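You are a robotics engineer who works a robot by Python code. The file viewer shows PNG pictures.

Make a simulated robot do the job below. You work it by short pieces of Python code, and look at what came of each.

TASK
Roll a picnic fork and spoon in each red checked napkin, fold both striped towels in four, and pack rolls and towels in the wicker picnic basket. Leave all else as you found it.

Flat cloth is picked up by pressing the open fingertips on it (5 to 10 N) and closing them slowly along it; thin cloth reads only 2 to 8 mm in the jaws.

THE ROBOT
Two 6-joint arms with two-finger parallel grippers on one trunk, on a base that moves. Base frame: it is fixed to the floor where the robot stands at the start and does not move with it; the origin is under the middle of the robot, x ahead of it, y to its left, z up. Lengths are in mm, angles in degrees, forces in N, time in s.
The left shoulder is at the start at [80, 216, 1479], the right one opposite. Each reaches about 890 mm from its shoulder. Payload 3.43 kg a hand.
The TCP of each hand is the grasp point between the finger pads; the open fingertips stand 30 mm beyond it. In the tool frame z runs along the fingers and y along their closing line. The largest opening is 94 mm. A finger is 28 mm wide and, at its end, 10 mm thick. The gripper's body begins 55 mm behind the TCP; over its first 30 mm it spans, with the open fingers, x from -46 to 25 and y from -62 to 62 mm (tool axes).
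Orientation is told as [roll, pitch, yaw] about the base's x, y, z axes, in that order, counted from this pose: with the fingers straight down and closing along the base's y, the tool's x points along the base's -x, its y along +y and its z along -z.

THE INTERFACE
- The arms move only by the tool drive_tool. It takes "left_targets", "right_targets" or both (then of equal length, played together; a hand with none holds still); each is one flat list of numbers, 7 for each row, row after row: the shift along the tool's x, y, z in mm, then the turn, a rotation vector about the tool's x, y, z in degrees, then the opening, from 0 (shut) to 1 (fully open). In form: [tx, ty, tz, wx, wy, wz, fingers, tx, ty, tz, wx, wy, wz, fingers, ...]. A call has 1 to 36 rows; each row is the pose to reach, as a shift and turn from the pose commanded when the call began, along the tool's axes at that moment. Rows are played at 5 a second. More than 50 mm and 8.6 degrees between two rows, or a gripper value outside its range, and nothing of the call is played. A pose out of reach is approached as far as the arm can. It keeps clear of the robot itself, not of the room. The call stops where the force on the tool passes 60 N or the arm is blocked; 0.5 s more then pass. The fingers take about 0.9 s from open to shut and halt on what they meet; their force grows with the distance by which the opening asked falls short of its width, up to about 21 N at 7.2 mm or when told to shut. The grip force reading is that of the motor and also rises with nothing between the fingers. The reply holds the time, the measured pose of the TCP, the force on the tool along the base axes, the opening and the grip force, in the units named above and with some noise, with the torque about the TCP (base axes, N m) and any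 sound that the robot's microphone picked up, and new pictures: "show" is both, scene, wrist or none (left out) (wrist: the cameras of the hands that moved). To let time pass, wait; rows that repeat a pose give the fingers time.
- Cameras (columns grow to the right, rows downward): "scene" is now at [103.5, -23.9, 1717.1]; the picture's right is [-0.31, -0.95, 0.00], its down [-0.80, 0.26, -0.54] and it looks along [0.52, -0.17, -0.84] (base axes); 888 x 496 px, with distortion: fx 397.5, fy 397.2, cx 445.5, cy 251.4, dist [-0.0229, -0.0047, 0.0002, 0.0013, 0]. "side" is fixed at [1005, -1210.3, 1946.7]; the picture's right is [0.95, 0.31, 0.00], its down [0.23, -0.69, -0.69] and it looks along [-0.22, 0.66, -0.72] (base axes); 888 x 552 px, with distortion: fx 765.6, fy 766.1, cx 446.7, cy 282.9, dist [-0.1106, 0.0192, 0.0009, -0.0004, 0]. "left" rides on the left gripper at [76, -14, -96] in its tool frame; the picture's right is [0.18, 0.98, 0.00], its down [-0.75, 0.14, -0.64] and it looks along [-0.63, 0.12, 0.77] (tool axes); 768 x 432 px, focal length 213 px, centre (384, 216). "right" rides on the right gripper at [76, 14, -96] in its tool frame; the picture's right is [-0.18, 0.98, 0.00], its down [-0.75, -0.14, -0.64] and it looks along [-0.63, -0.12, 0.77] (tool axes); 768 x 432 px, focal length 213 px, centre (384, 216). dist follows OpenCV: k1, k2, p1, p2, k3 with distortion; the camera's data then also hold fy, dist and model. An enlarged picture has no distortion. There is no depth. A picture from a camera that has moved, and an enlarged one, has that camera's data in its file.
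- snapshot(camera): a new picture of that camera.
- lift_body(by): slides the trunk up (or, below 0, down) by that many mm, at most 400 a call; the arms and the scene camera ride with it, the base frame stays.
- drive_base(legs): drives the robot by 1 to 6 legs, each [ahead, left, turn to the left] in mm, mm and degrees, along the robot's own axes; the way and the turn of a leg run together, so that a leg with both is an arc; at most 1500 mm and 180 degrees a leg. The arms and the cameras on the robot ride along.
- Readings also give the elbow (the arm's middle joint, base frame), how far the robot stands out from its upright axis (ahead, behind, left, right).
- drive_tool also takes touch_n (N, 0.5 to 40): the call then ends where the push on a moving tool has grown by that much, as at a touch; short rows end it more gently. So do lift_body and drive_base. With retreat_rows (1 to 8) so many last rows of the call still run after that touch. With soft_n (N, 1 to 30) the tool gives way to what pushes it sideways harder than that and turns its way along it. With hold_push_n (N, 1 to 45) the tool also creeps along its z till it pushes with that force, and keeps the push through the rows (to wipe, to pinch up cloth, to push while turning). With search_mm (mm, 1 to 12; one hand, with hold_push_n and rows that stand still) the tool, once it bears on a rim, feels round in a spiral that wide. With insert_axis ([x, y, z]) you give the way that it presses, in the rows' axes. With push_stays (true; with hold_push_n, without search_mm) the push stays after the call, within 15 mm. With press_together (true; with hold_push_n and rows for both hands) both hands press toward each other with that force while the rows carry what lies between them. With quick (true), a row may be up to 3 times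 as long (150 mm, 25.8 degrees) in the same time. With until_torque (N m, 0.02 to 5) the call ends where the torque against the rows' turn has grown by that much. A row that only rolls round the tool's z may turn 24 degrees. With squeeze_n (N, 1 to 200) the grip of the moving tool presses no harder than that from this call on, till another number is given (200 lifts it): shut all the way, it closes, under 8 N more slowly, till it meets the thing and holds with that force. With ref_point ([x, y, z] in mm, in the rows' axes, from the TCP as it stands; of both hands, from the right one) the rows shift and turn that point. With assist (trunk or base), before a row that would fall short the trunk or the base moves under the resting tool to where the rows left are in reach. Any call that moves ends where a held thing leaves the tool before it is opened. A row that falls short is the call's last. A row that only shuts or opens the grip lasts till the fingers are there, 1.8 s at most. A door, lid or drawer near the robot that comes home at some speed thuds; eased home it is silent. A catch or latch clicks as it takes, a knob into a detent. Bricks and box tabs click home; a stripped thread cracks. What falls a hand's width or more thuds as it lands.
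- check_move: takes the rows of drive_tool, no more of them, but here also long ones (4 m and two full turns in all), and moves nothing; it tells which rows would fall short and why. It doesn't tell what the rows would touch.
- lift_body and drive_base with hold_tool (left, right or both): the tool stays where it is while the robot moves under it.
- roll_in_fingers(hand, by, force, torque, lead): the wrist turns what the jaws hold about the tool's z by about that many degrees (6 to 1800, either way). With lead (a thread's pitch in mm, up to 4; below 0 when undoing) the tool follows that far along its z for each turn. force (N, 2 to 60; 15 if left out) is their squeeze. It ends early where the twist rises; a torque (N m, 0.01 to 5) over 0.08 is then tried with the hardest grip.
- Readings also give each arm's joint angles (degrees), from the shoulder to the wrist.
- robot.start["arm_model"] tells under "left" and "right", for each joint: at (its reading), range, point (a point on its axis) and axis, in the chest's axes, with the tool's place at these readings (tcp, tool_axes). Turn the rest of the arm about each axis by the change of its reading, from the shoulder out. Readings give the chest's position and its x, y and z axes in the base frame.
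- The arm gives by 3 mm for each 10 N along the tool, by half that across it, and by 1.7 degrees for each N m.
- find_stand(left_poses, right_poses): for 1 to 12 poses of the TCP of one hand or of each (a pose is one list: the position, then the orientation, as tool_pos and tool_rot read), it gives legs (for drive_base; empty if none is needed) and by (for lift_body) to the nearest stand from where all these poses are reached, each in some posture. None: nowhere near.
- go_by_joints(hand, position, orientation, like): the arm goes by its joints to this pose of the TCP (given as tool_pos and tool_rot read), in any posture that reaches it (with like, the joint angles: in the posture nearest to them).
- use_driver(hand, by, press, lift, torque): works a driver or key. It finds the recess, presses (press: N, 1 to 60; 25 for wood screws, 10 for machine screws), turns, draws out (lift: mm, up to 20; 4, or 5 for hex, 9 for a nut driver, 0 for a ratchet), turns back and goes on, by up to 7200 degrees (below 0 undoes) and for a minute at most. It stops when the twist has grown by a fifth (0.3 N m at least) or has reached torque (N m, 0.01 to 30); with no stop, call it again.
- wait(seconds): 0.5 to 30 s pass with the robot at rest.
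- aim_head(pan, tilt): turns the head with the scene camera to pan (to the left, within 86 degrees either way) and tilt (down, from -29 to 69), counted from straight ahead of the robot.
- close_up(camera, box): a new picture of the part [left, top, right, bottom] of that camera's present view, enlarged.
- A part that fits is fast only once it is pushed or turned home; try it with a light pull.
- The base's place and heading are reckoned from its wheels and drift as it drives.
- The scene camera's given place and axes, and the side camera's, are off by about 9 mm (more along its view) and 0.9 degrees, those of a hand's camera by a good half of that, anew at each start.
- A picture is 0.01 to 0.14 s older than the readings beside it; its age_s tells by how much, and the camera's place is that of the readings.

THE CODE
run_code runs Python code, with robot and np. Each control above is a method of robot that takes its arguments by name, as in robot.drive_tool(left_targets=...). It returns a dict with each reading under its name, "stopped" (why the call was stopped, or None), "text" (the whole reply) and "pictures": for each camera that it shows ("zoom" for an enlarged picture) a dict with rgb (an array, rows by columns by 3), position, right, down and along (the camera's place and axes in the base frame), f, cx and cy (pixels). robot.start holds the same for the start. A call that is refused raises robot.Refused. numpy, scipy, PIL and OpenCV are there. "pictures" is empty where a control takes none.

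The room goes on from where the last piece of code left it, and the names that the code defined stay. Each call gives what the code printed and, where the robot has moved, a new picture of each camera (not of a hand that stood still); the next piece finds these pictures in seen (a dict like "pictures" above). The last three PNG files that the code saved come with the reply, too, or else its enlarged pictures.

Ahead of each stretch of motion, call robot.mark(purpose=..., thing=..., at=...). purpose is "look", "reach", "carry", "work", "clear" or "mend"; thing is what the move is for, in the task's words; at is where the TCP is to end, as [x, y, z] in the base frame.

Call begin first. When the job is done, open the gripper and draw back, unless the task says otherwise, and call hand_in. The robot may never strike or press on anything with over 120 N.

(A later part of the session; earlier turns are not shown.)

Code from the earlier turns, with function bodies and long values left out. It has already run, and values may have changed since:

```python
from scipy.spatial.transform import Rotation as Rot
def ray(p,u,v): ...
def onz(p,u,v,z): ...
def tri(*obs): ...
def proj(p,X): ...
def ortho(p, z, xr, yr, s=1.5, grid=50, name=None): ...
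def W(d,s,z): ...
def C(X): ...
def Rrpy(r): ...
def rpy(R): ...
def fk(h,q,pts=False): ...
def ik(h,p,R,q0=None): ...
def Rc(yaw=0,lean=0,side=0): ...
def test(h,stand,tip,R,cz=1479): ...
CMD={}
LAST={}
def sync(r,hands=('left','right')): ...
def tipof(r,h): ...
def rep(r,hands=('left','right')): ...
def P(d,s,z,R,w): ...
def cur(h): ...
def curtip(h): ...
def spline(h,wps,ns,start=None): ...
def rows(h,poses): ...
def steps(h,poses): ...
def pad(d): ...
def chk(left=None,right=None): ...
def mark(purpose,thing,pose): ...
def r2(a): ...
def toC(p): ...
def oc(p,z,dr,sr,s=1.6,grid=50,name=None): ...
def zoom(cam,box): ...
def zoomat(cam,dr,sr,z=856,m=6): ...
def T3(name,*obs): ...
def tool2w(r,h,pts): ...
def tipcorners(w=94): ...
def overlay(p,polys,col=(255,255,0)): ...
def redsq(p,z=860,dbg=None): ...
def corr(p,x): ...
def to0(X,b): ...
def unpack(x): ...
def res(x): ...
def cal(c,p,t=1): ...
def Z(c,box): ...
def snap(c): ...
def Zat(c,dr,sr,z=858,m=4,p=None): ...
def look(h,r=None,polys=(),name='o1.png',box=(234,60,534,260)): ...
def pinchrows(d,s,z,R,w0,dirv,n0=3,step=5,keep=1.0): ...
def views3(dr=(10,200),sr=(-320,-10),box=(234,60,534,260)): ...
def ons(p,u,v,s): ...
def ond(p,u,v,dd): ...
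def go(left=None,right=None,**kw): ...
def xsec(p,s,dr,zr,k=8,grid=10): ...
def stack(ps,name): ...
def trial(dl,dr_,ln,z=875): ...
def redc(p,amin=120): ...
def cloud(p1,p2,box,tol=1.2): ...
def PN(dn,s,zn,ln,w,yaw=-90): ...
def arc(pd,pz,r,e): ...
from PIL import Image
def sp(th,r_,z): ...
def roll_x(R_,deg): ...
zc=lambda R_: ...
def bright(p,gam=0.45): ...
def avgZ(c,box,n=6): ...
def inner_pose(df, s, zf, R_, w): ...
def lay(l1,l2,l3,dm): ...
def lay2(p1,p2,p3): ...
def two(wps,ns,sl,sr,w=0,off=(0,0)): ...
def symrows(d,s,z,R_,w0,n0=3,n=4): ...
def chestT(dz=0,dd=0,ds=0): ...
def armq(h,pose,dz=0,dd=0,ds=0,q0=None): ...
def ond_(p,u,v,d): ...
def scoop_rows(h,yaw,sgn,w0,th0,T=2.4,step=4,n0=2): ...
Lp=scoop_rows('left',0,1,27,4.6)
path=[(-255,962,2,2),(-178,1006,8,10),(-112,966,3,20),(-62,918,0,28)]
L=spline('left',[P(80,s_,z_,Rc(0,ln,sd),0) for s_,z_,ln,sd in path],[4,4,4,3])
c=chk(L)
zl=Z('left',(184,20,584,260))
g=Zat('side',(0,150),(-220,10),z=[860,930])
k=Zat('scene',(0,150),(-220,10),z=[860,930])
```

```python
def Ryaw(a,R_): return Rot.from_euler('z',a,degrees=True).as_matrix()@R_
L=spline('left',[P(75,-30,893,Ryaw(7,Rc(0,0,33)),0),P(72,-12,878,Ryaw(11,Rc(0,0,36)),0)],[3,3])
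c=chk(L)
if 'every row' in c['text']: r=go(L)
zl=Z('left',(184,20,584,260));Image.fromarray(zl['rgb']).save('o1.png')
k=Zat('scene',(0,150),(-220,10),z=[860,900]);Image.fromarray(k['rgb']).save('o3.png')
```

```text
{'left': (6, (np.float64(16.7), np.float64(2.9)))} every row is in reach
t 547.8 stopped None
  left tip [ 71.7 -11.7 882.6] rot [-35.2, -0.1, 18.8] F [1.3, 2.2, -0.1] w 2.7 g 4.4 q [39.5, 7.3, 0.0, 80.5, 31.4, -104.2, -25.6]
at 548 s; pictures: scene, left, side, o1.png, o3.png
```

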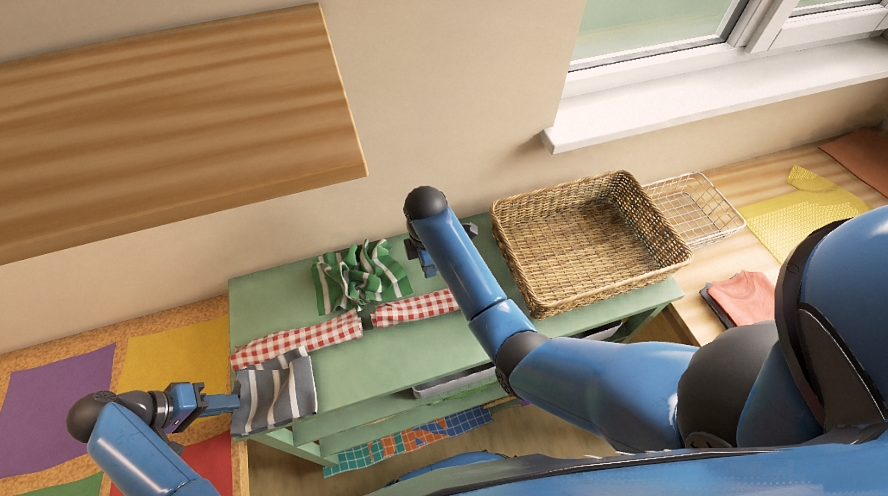

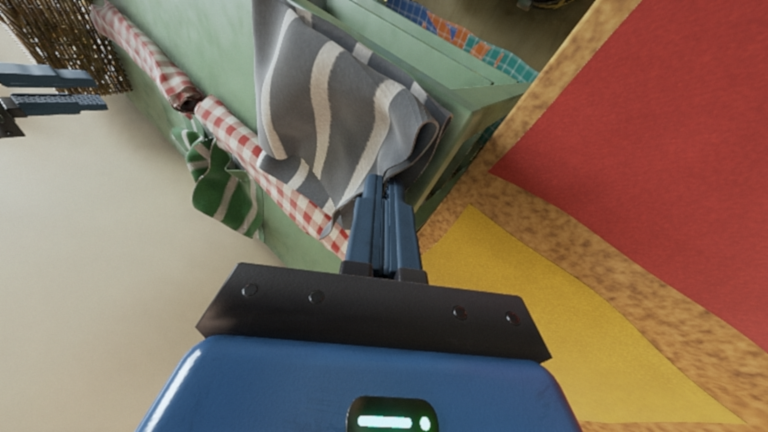

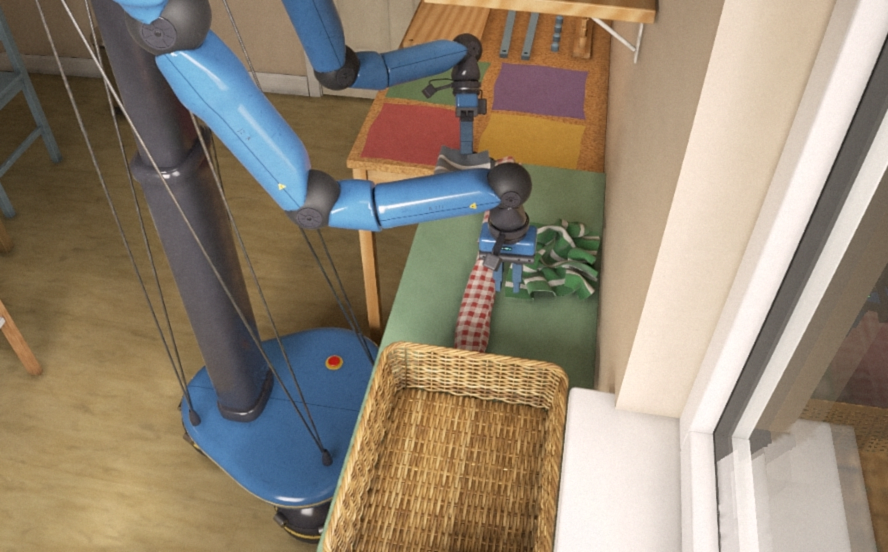

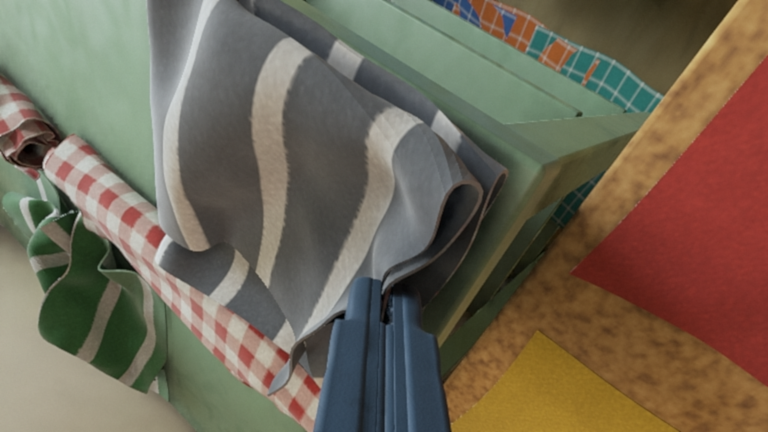

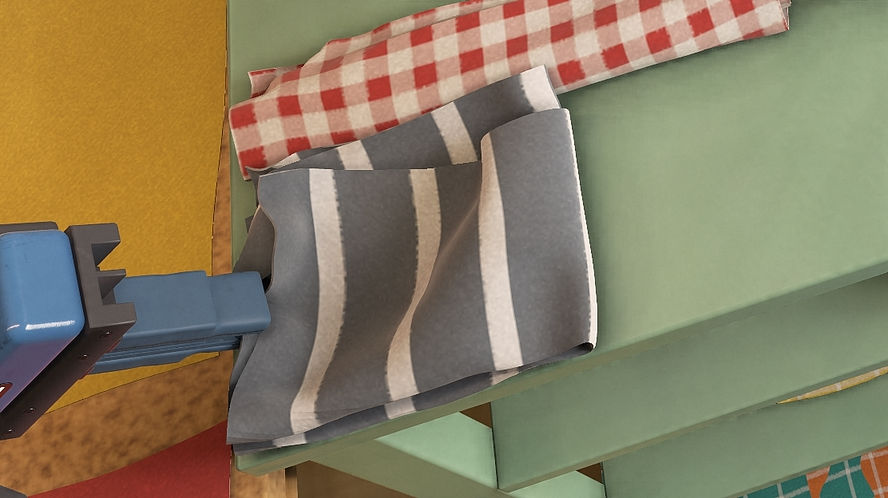

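```python
Rl=Ryaw(11,Rc(0,0,36))
L=[P(72,-11,874,Rl,0),P(72,-11,874,Rl,13)]
L+=spline('left',[P(70,8,892,Rl,14),P(85,5,935,Ryaw(22,Rc(0,0,24)),18)],[2,3],start=L[-1])
c=chk(L)
mark('clear','grey striped towel',L[-1])
if 'every row' in c['text']: r=go(L)
zl=Z('left',(184,20,584,260));Image.fromarray(zl['rgb']).save('o1.png')
k=Zat('scene',(0,150),(-220,10),z=[860,900]);Image.fromarray(k['rgb']).save('o3.png')
mk=oc(k,868,(-20,180),(-220,30),3,20);Image.fromarray(mk).save('o2.png')
```

```text
{'left': (7, (np.float64(19.5), np.float64(5.4)))} every row is in reach
t 550.0 stopped None
  left tip [ 85.5   4.4 939.5] rot [-23.3, 0.2, 29.7] F [0.3, 1.7, -0.6] w 16.6 g 0.1 q [35.5, 4.7, 0.0, 98.2, 23.7, -107.6, -7.6]
at 550 s; pictures: scene, left, side, o1.png, o3.png, o2.png
```

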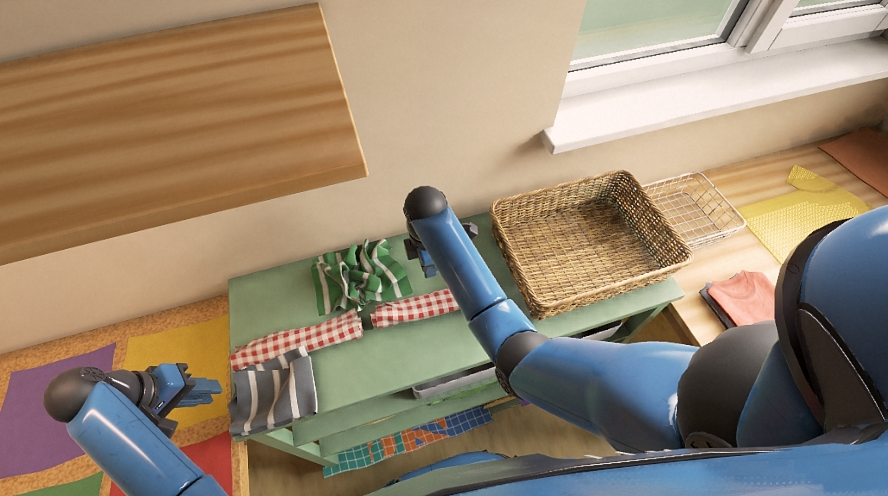

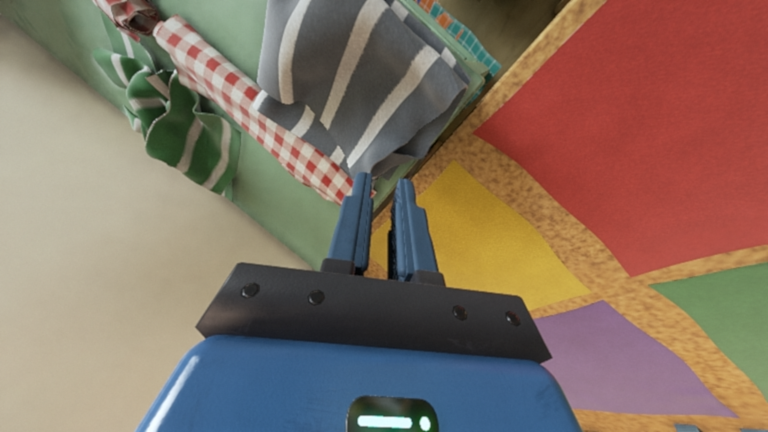

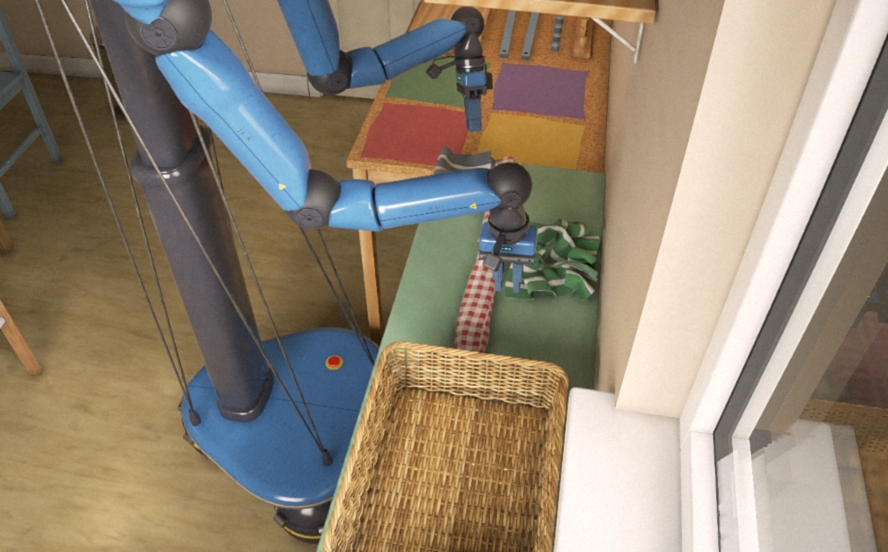

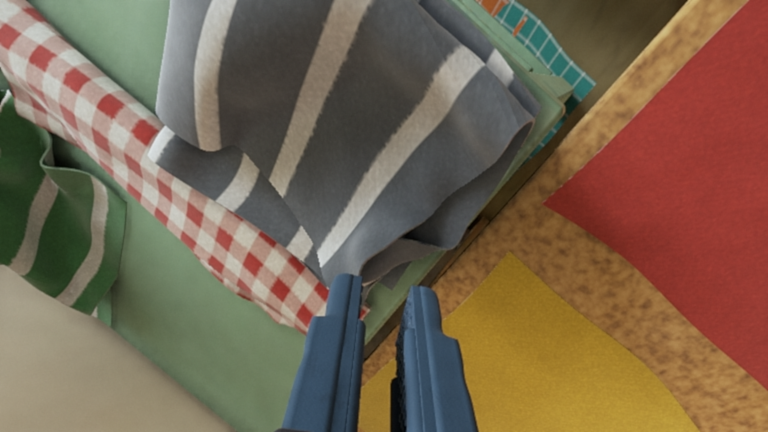

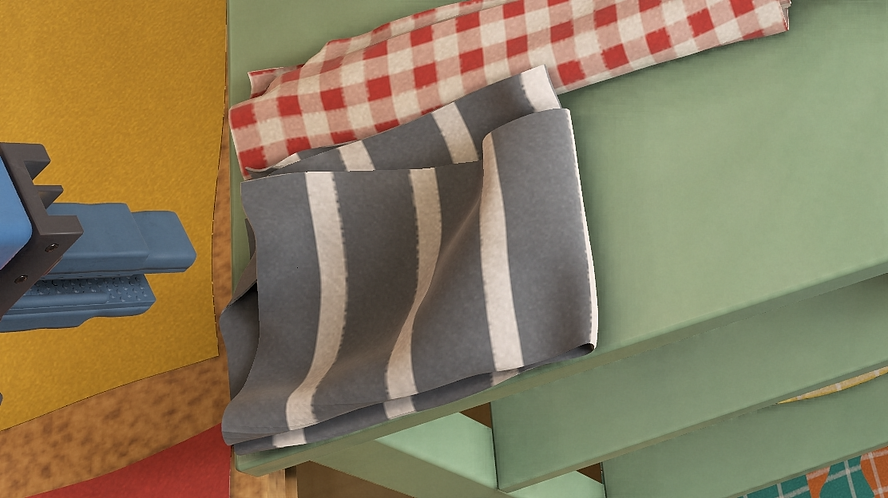

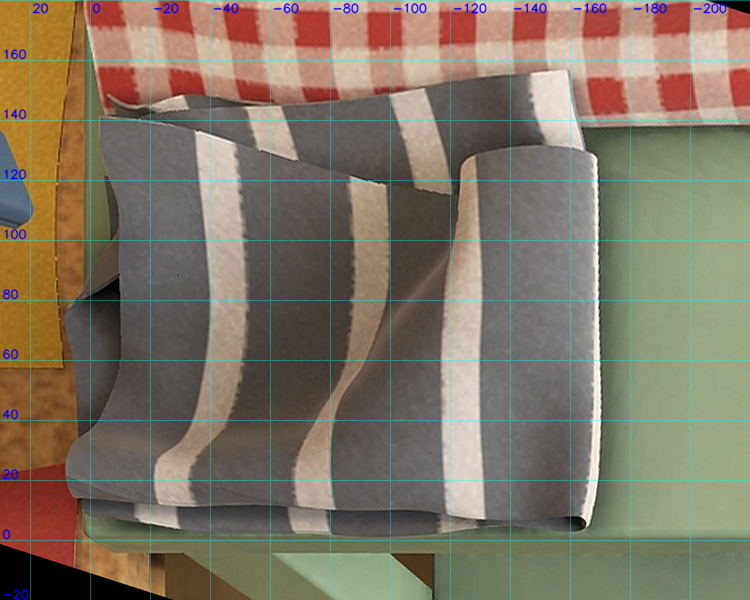

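```python
sc=snap('scene');sd=snap('side')
Image.fromarray(np.vstack([sc['rgb'],sd['rgb']])).save('o1.png')
k=Zat('scene',(180,400),(-470,-170),z=[860,920]);Image.fromarray(k['rgb']).save('o2.png')
g=Zat('side',(180,400),(-470,-170),z=[860,920]);Image.fromarray(g['rgb']).save('o3.png')
print(curtip('left'),curtip('right'),LAST['left_joint angles'],LAST['right_joint angles'])
```

```text
[ 85.   5. 935.] [ 222. -470.  938.] [35.5, 4.7, 0.0, 98.2, 23.7, -107.6, -7.6] [-11.1, 19.6, 0.0, 81.2, -0.4, -97.9, -78.5]
at 550 s; pictures: o1.png, o2.png, o3.png
```

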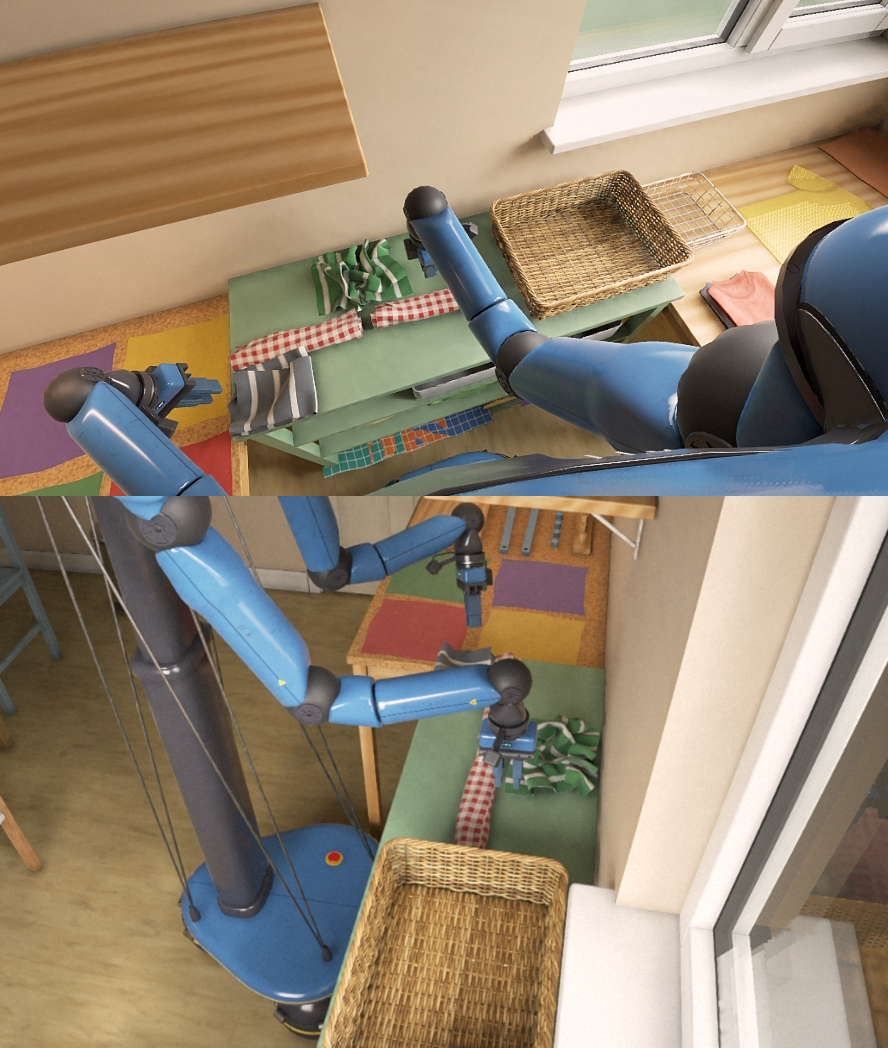

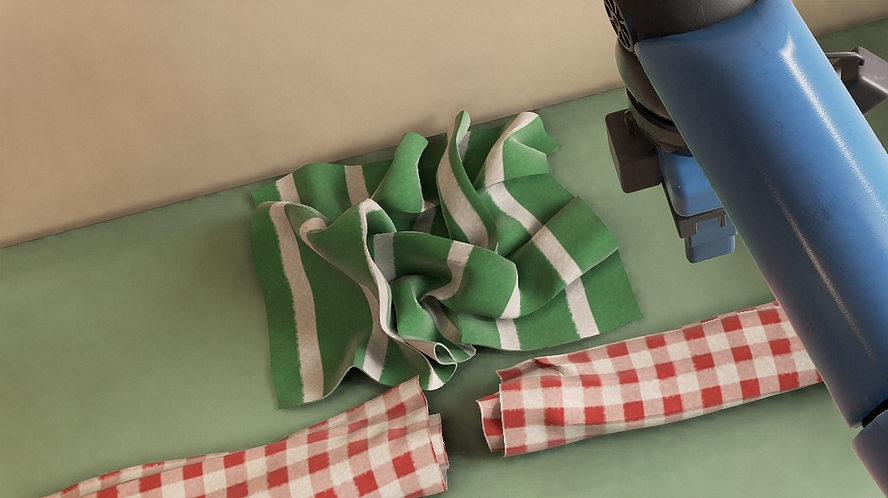

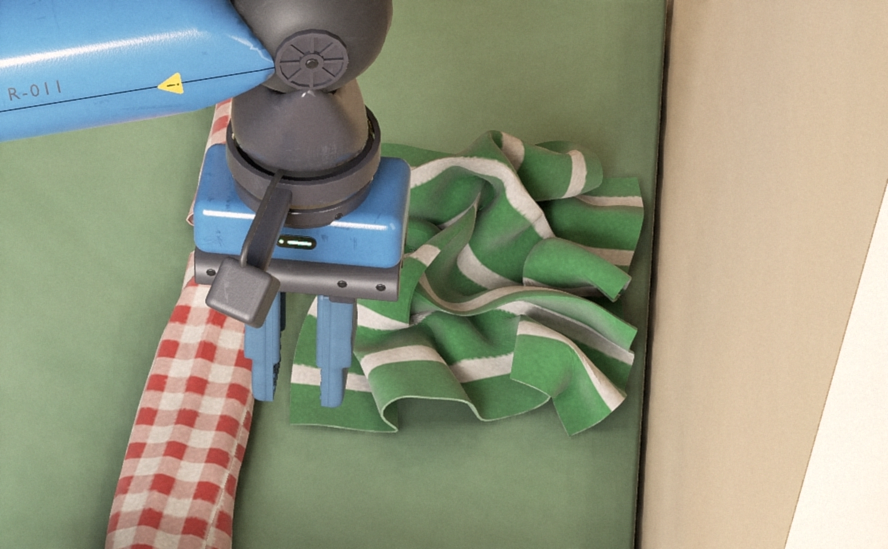

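```python
k=avgZ('scene',[295,230,425,335],4)
a=oc(k,861,(160,300),(-460,-170),3,20)
pr=snap('right');pl=snap('left')
Image.fromarray(a).save('o1.png')
Image.fromarray(np.vstack([pl['rgb'],pr['rgb']])).save('o2.png')
zr=Zat('right',(180,280),(-450,-370),z=[860,880])
b=oc(zr,861,(170,290),(-460,-360),6,10)
Image.fromarray(b).save('o3.png')
```

```text
at 550 s; pictures: o1.png, o2.png, o3.png
```

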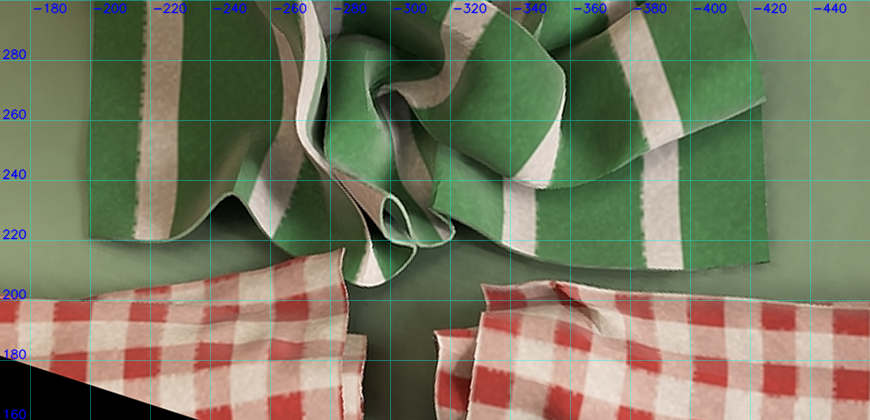

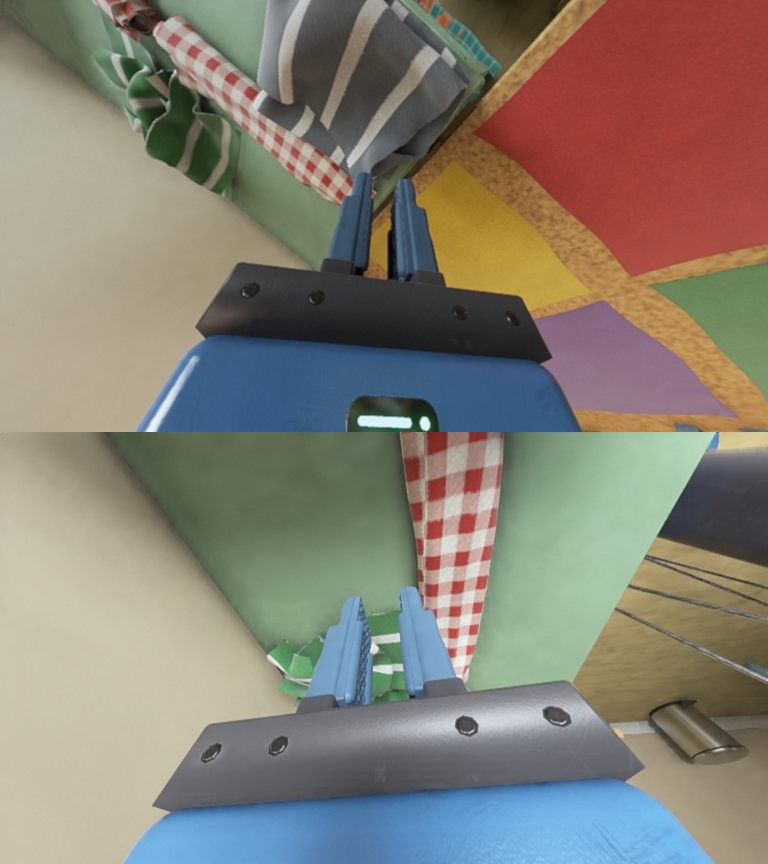

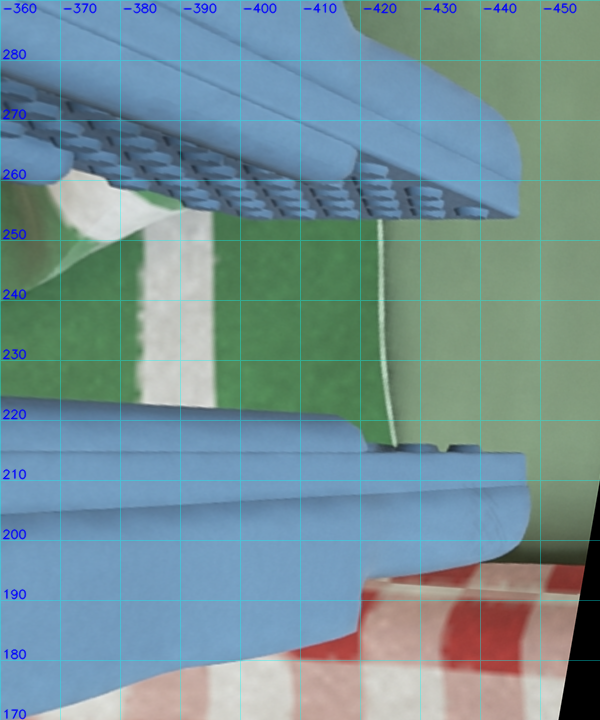

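```python
YL=90
gL=P(232,-213,888,Rc(90,2.5),24);gR=P(224,-412,888,Rc(90,2.5),24)
L=spline('left',[P(150,-90,950,Rc(52,2,10),21),P(222,-200,925,Rc(85,2.5,1),24),gL],[5,5,3])
R_=spline('right',[P(223,-452,932,Rc(90,3),23),P(224,-420,912,Rc(90,2.5),24),gR],[5,5,3])
chk(L,R_)
for h,p in (('left',P(232,-213,861,Rc(90,2.5),24)),('right',P(224,-412,861,Rc(90,2.5),24))):
    print(h,armq(h,p)[:2])
for (d,z,ln,sl,sr) in [(225,1000,10,-213,-430),(225,1070,28,-215,-470),(225,1150,47,-215,-520),(132,1140,38,-213,-540),(-3,989,8,-213,-540),(118,873,-27,-213,-540),(118,873,-35,-213,-540)]:
    a=armq('left',P(d,sl,z,Rc(90,ln),0));b=armq('right',P(d,sr,z,Rc(90,ln),0))
    print(d,z,ln,np.round(a[0]),np.round(a[1],1),np.round(b[0]),np.round(b[1],1))
```

```text
{'left': (13, (np.float64(32.7), np.float64(6.8))), 'right': (13, (np.float64(9.4), np.float64(0.1)))} every row is in reach
left (array([ -9.7,  22.9,   0. ,  62.4,  -0.4, -82.7,  99.3]), np.float64(1.2227034676039844e-13))
right (array([-17.6,  24.2,   0. ,  60.2,  -0.8, -82. , -71.8]), np.float64(1.8398366244296125e-13))
225 1000 10 [ -10.   17.    0.   95.   -2. -103.   99.] 0.0 [ -17.   19.    0.   93.   -3. -102.  -74.] 0.0
225 1070 28 [-13.  10.   0. 114.  -6. -97. 100.] 0.0 [-14.  10.   0. 114.  -7. -97. -78.] 0.0
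225 1150 47 [-15.   5.   0. 128. -10. -87. 100.] 0.0 [ -8.   3.   0. 130.  -6. -87. -84.] 0.0
132 1140 38 [ -18.   -3.    0.  141.  -11. -101.  102.] 0.0 [  -6.   -5.    0.  143.   -4. -100.  -86.] 0.0
-3 989 8 [ -20.  -16.    0.  131.   -3. -108.  108.] 0.0 [  -6.  -19.    0.  133.   -1. -107.  -84.] 0.0
118 873 -27 [ -10.   24.    0.   58.    4. -109.  100.] 0.0 [  -3.   22.    0.   61.    1. -110.  -87.] 0.0
118 873 -35 [  -9.   32.    0.   41.    5. -108.   99.] 0.0 [  -2.   30.    0.   45.    2. -110.  -87.] 0.0
at 550 s; pictures: scene, side
```

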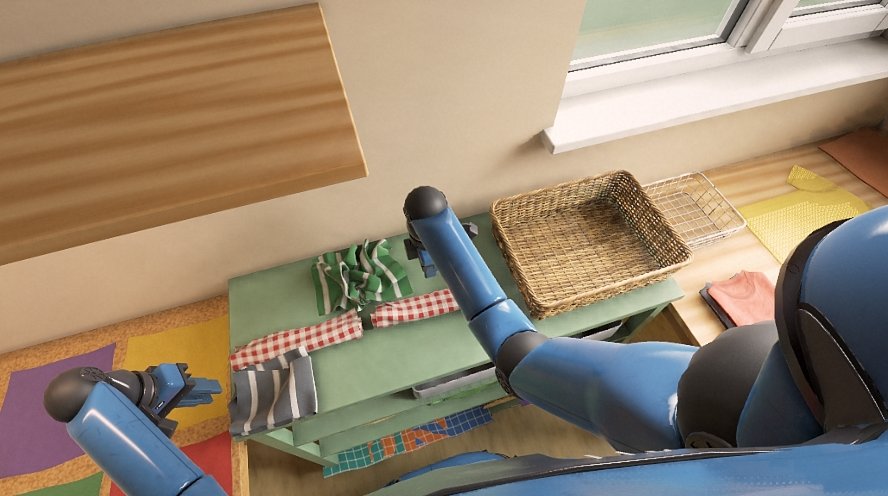

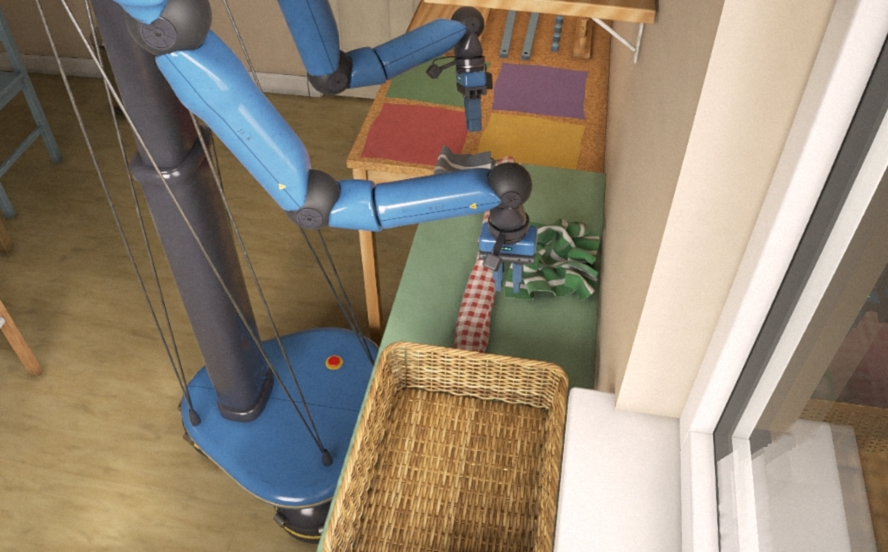

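```python
mark('reach','green striped towel (near corners)',gL)
r=go(L,R_)
zl=Zat('left',(190,270),(-260,-180),z=[860,875]);zr=Zat('right',(180,260),(-450,-370),z=[860,875])
a=oc(zl,861,(185,275),(-265,-180),5,10);b=oc(zr,861,(175,265),(-450,-365),5,10)
Image.fromarray(np.hstack([a,b])).save('o1.png')
Image.fromarray(np.hstack([Z('left',(284,90,484,240))['rgb'],Z('right',(284,90,484,240))['rgb']])).save('o2.png')
```

```text
t 553.1 stopped None
  left tip [ 231.7 -214.2  889.6] rot [-2.0, -0.6, 97.7] F [0.1, -1.4, -0.6] w 22.8 g 0.2 q [-10.1, 22.3, 0.0, 68.5, -0.9, -88.9, 99.5]
  right tip [ 224.  -411.9  888.1] rot [-2.4, -0.3, 97.8] F [-0.5, -0.3, 1.1] w 22.0 g 0.0 q [-17.6, 23.2, 0.0, 66.8, -0.5, -87.6, -71.9]
at 553 s; pictures: scene, right, left, side, o1.png, o2.png
```

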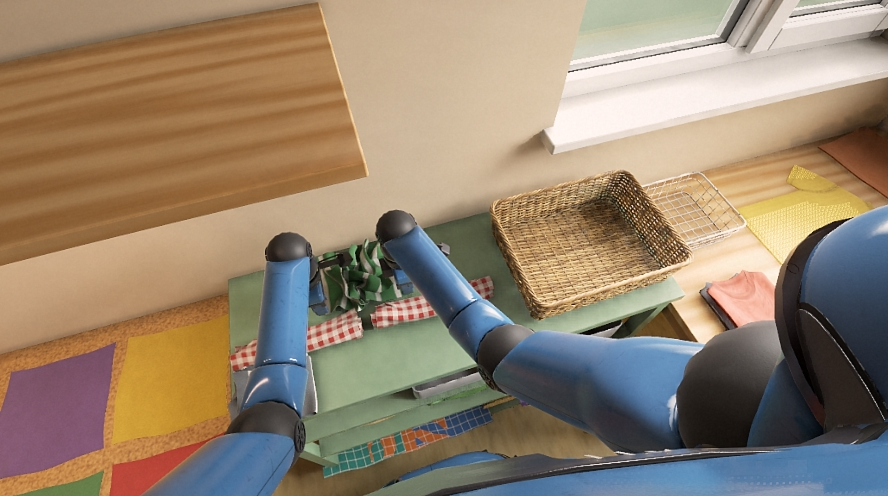

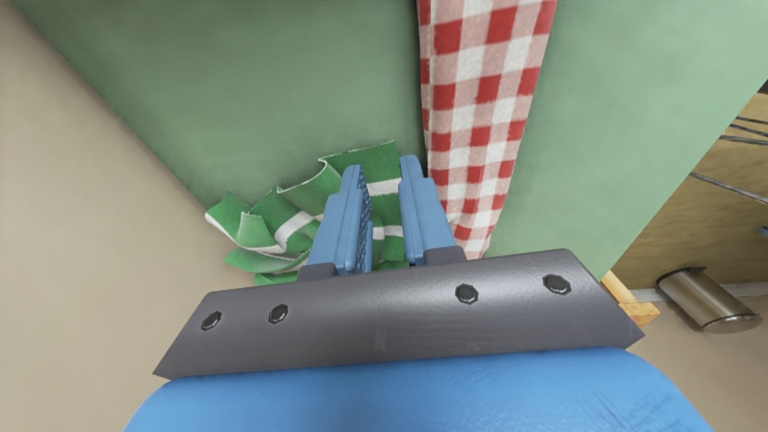

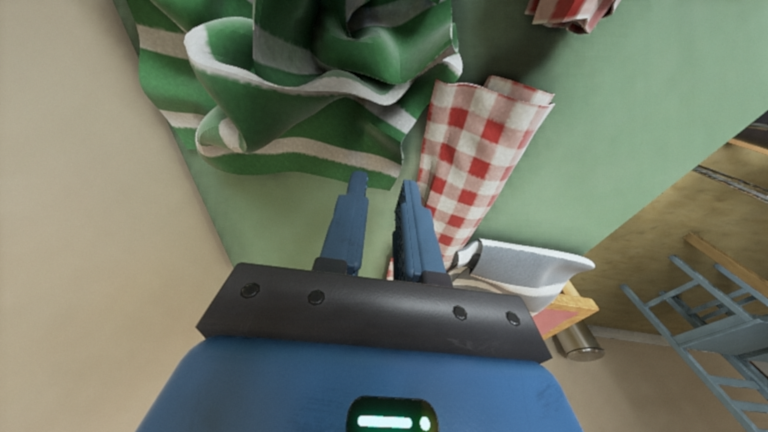

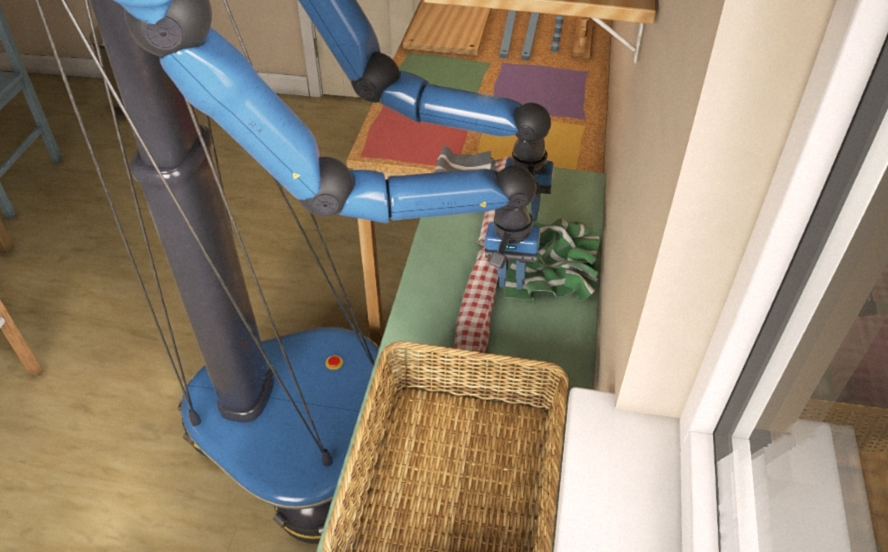

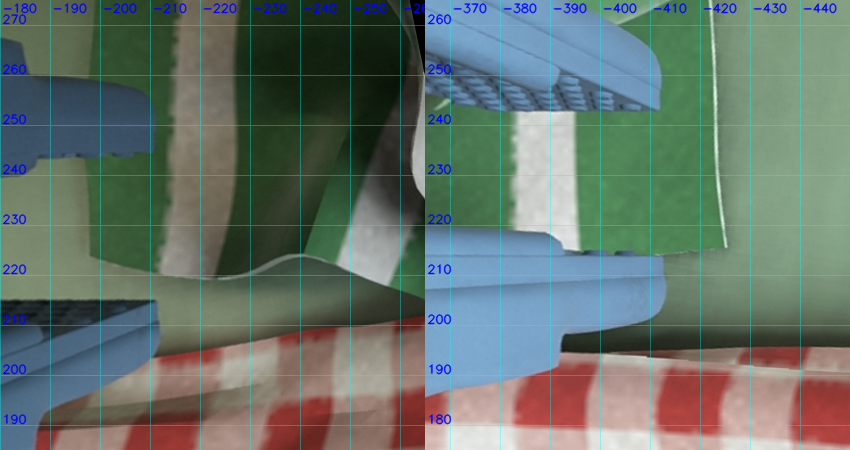

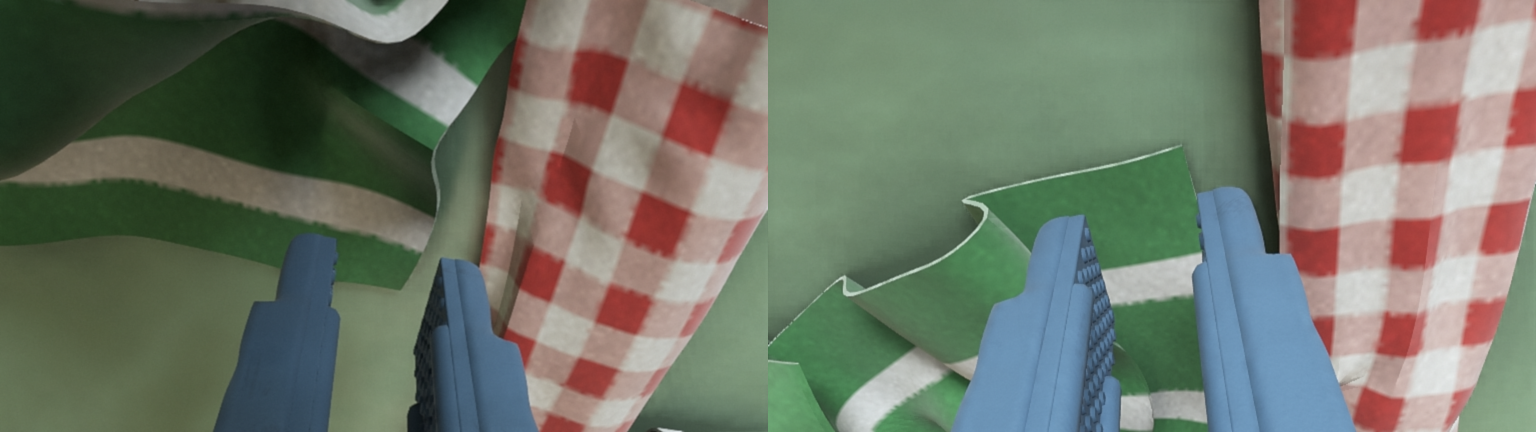

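```python
RL=Rc(90,2.5);RR=Rc(90,2.5)
gL=P(228.3,-211,862.5,RL,22.8);gR=P(222,-411.5,862.5,RR,22)
CMD['left'][2]=22.8;CMD['right'][2]=22
mark('reach','green striped towel (near corners)',gL)
L=spline('left',[gL],[4]);R_=spline('right',[gR],[4])
r=go(L,R_)
Image.fromarray(np.hstack([Z('left',(284,90,484,240))['rgb'],Z('right',(284,90,484,240))['rgb']])).save('o2.png')
print(r['left_moment'] if 'left_moment' in r else '',r.get('right_moment'))
```

```text
t 554.3 stopped None
  left tip [ 228.1 -211.2  863.5] rot [-2.0, -0.5, 97.7] F [-0.4, 0.0, -0.8] w 22.8 g 0.1 q [-9.8, 22.3, 0.0, 63.8, -0.9, -84.1, 99.2]
  right tip [ 221.8 -411.   862.7] rot [-2.4, -0.3, 97.8] F [0.4, -1.7, -1.0] w 22.0 g 0.2 q [-17.7, 23.7, 0.0, 61.5, -0.5, -82.7, -71.8]
[-0.22, -0.12, -0.03] [0.15, 0.13, -0.06]
at 554 s; pictures: scene, right, left, side, o2.png
```

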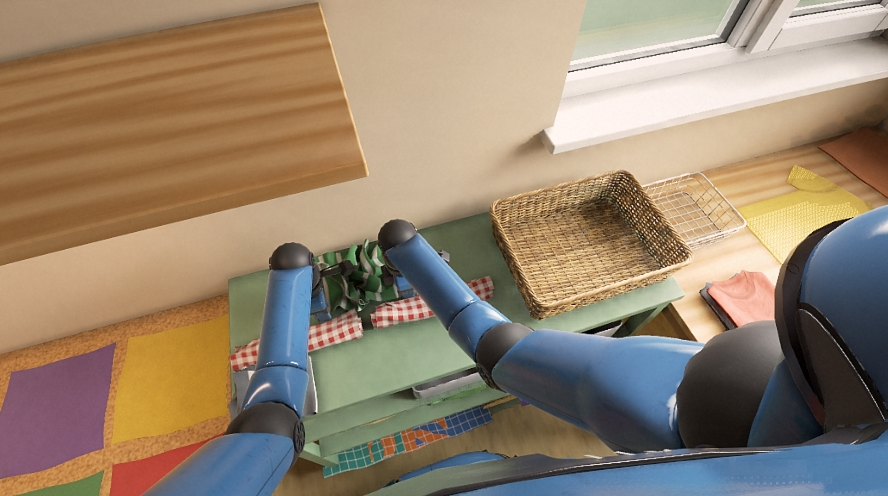

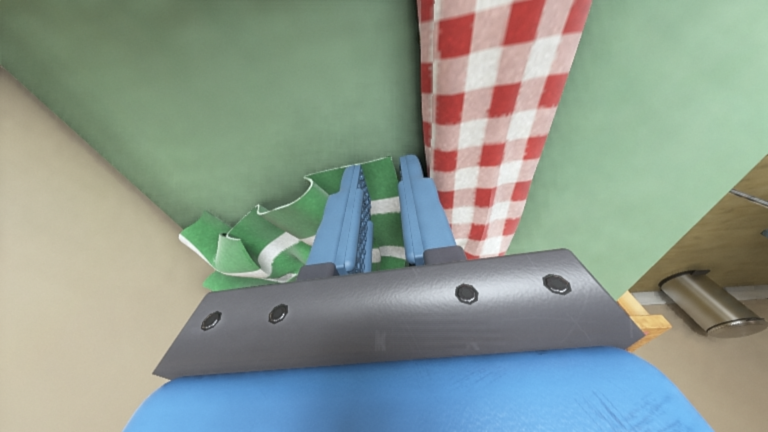

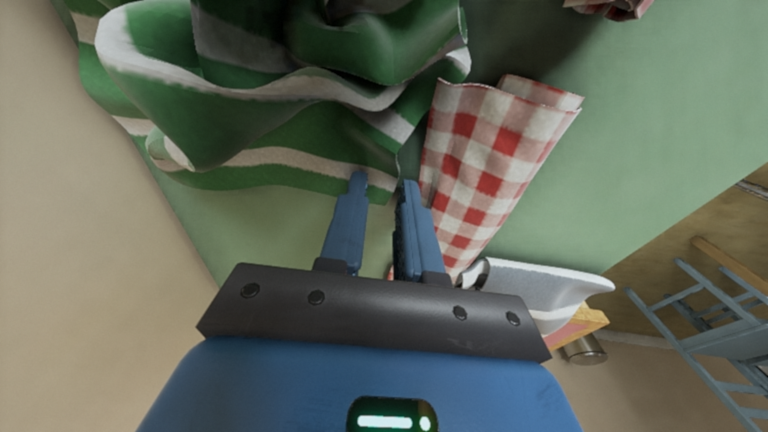

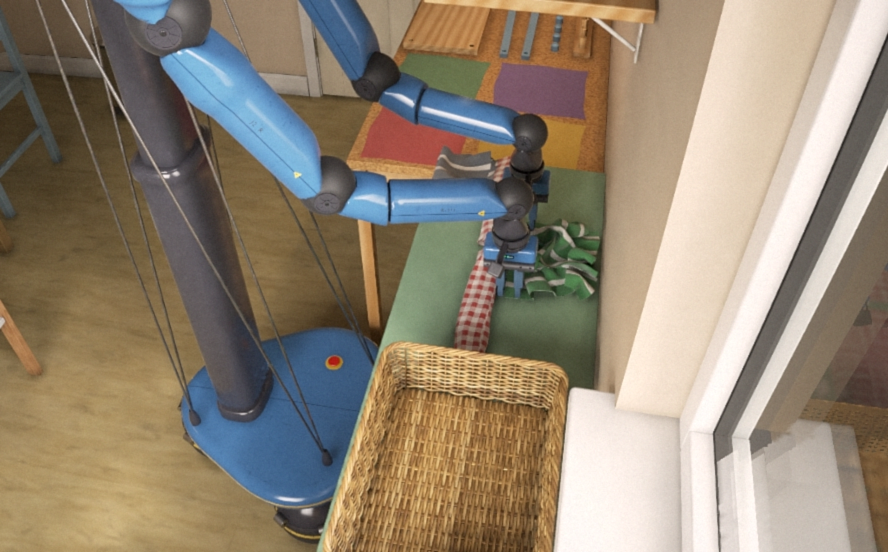

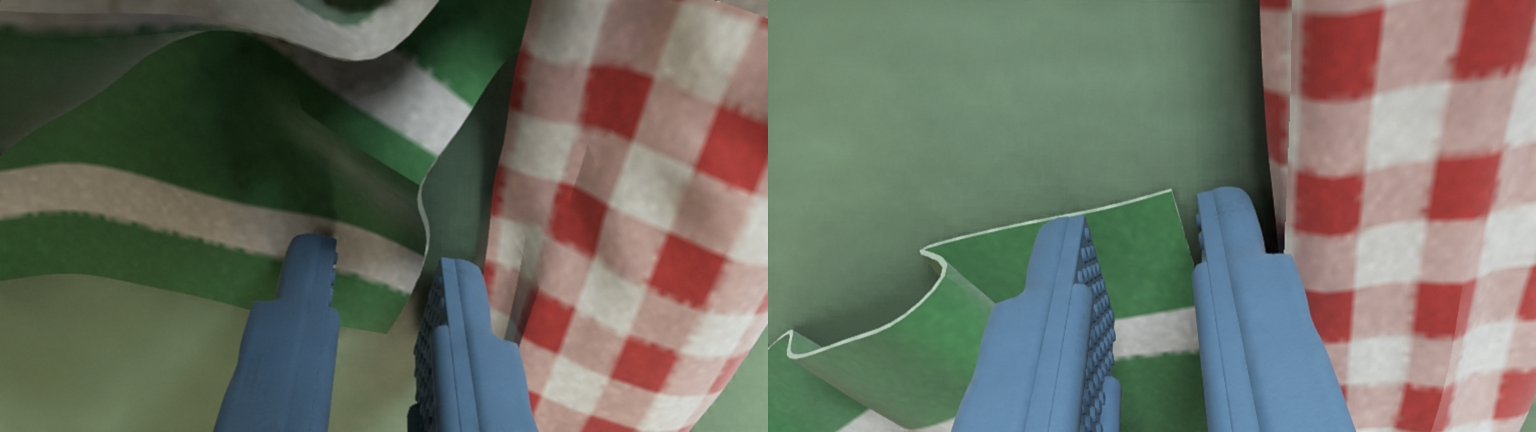

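```python
L=pinchrows(228.3,-211,862.5,RL,22.8,(1,0),n0=3,step=4);R_=pinchrows(222,-411.5,862.5,RR,22,(1,0),n0=3,step=4)
print([round(p[2],1) for p in L],[round(p[2],1) for p in R_])
mark('reach','green striped towel (pinch near corners)',L[-1])
r=go(L,R_,hold_push_n=6)
Image.fromarray(np.hstack([Z('left',(284,90,484,240))['rgb'],Z('right',(284,90,484,240))['rgb']])).save('o2.png')
```

```text
[22.8, 22.8, 22.8, 18.8, 14.8, 10.8, 0.0, 0.0] [22.0, 22.0, 22.0, 18.0, 14.0, 10.0, 0.0, 0.0]
t 557.0 stopped None
  left tip [ 237.4 -211.1  863.2] rot [-2.6, -0.3, 97.7] F [-1.1, 0.2, 6.8] w 2.0 g 20.9 q [-9.5, 23.9, 0.0, 60.9, -0.7, -82.4, 99.0]
  right tip [ 229.2 -411.3  861.9] rot [-2.7, -0.2, 97.8] F [-1.8, -0.8, 5.0] w 6.4 g 8.1 q [-17.4, 25.3, 0.0, 58.5, -0.6, -81.3, -72.0]
at 557 s; pictures: scene, right, left, side, o2.png
```

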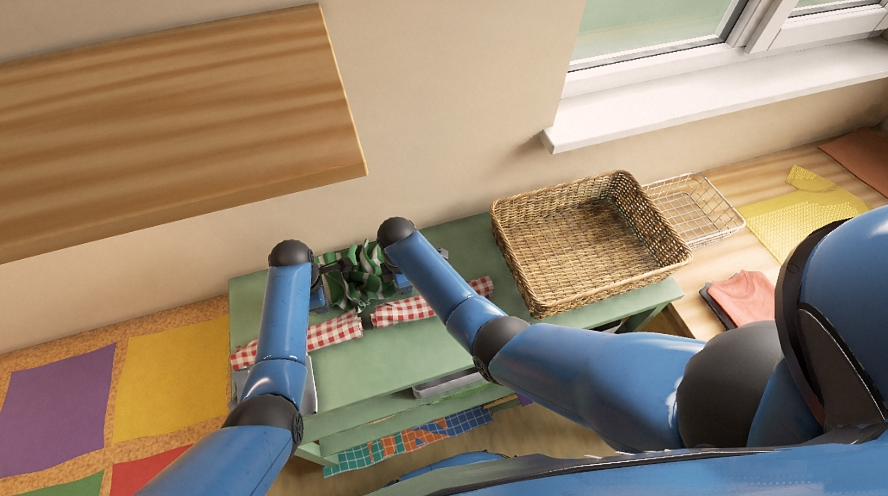

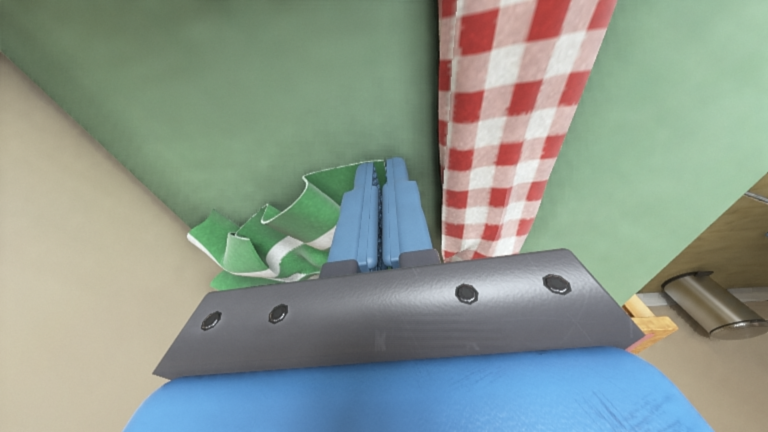

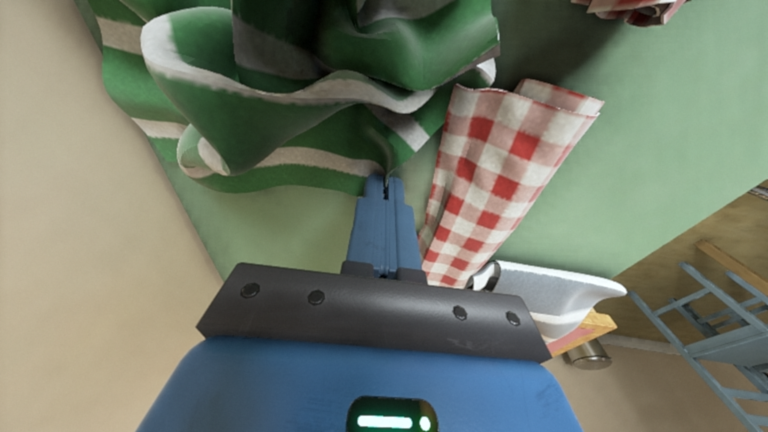

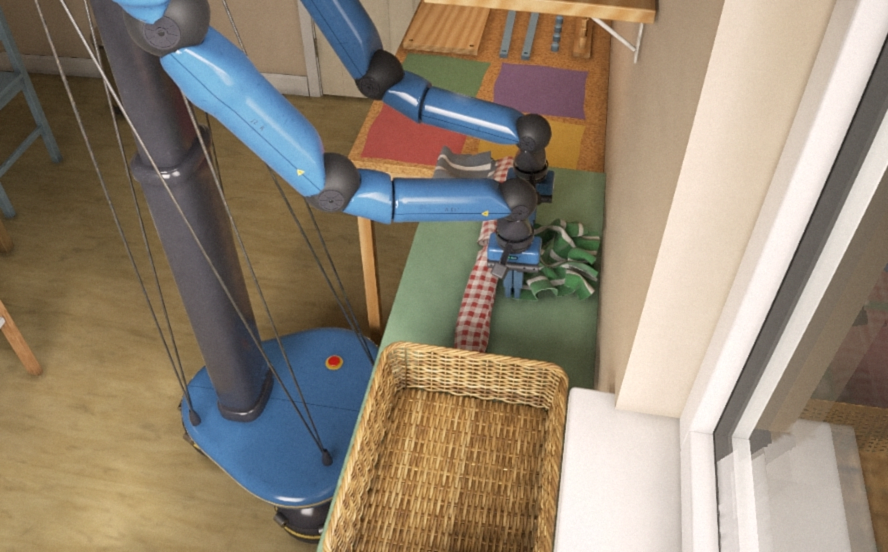

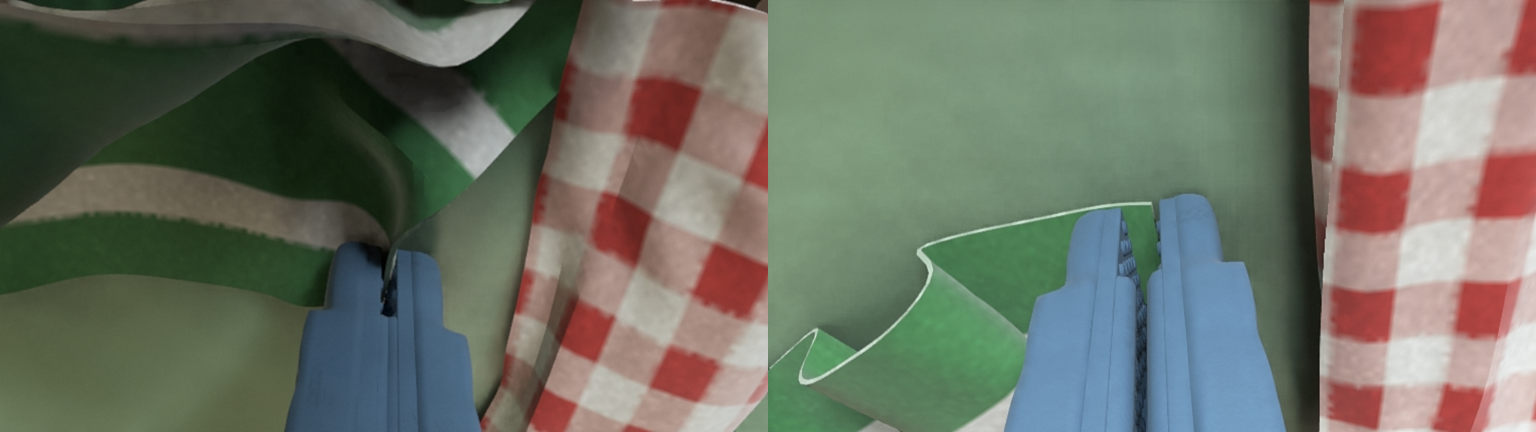

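```python
s_=robot.snapshot(camera='right');print(s_['text'][:900])
z1=avgZ('right',(349,135,419,195),4)
z2=Zat('side',(205,275),(-430,-395),z=[858,885])
Image.fromarray(z1['rgb']).save('o1.png');Image.fromarray(z2['rgb']).save('o2.png')
Image.fromarray(oc(z1,861.5,(205,260),(-440,-400),12,5)).save('o3.png')
```

```text
taken
at 557 s; pictures: o1.png, o2.png, o3.png
```

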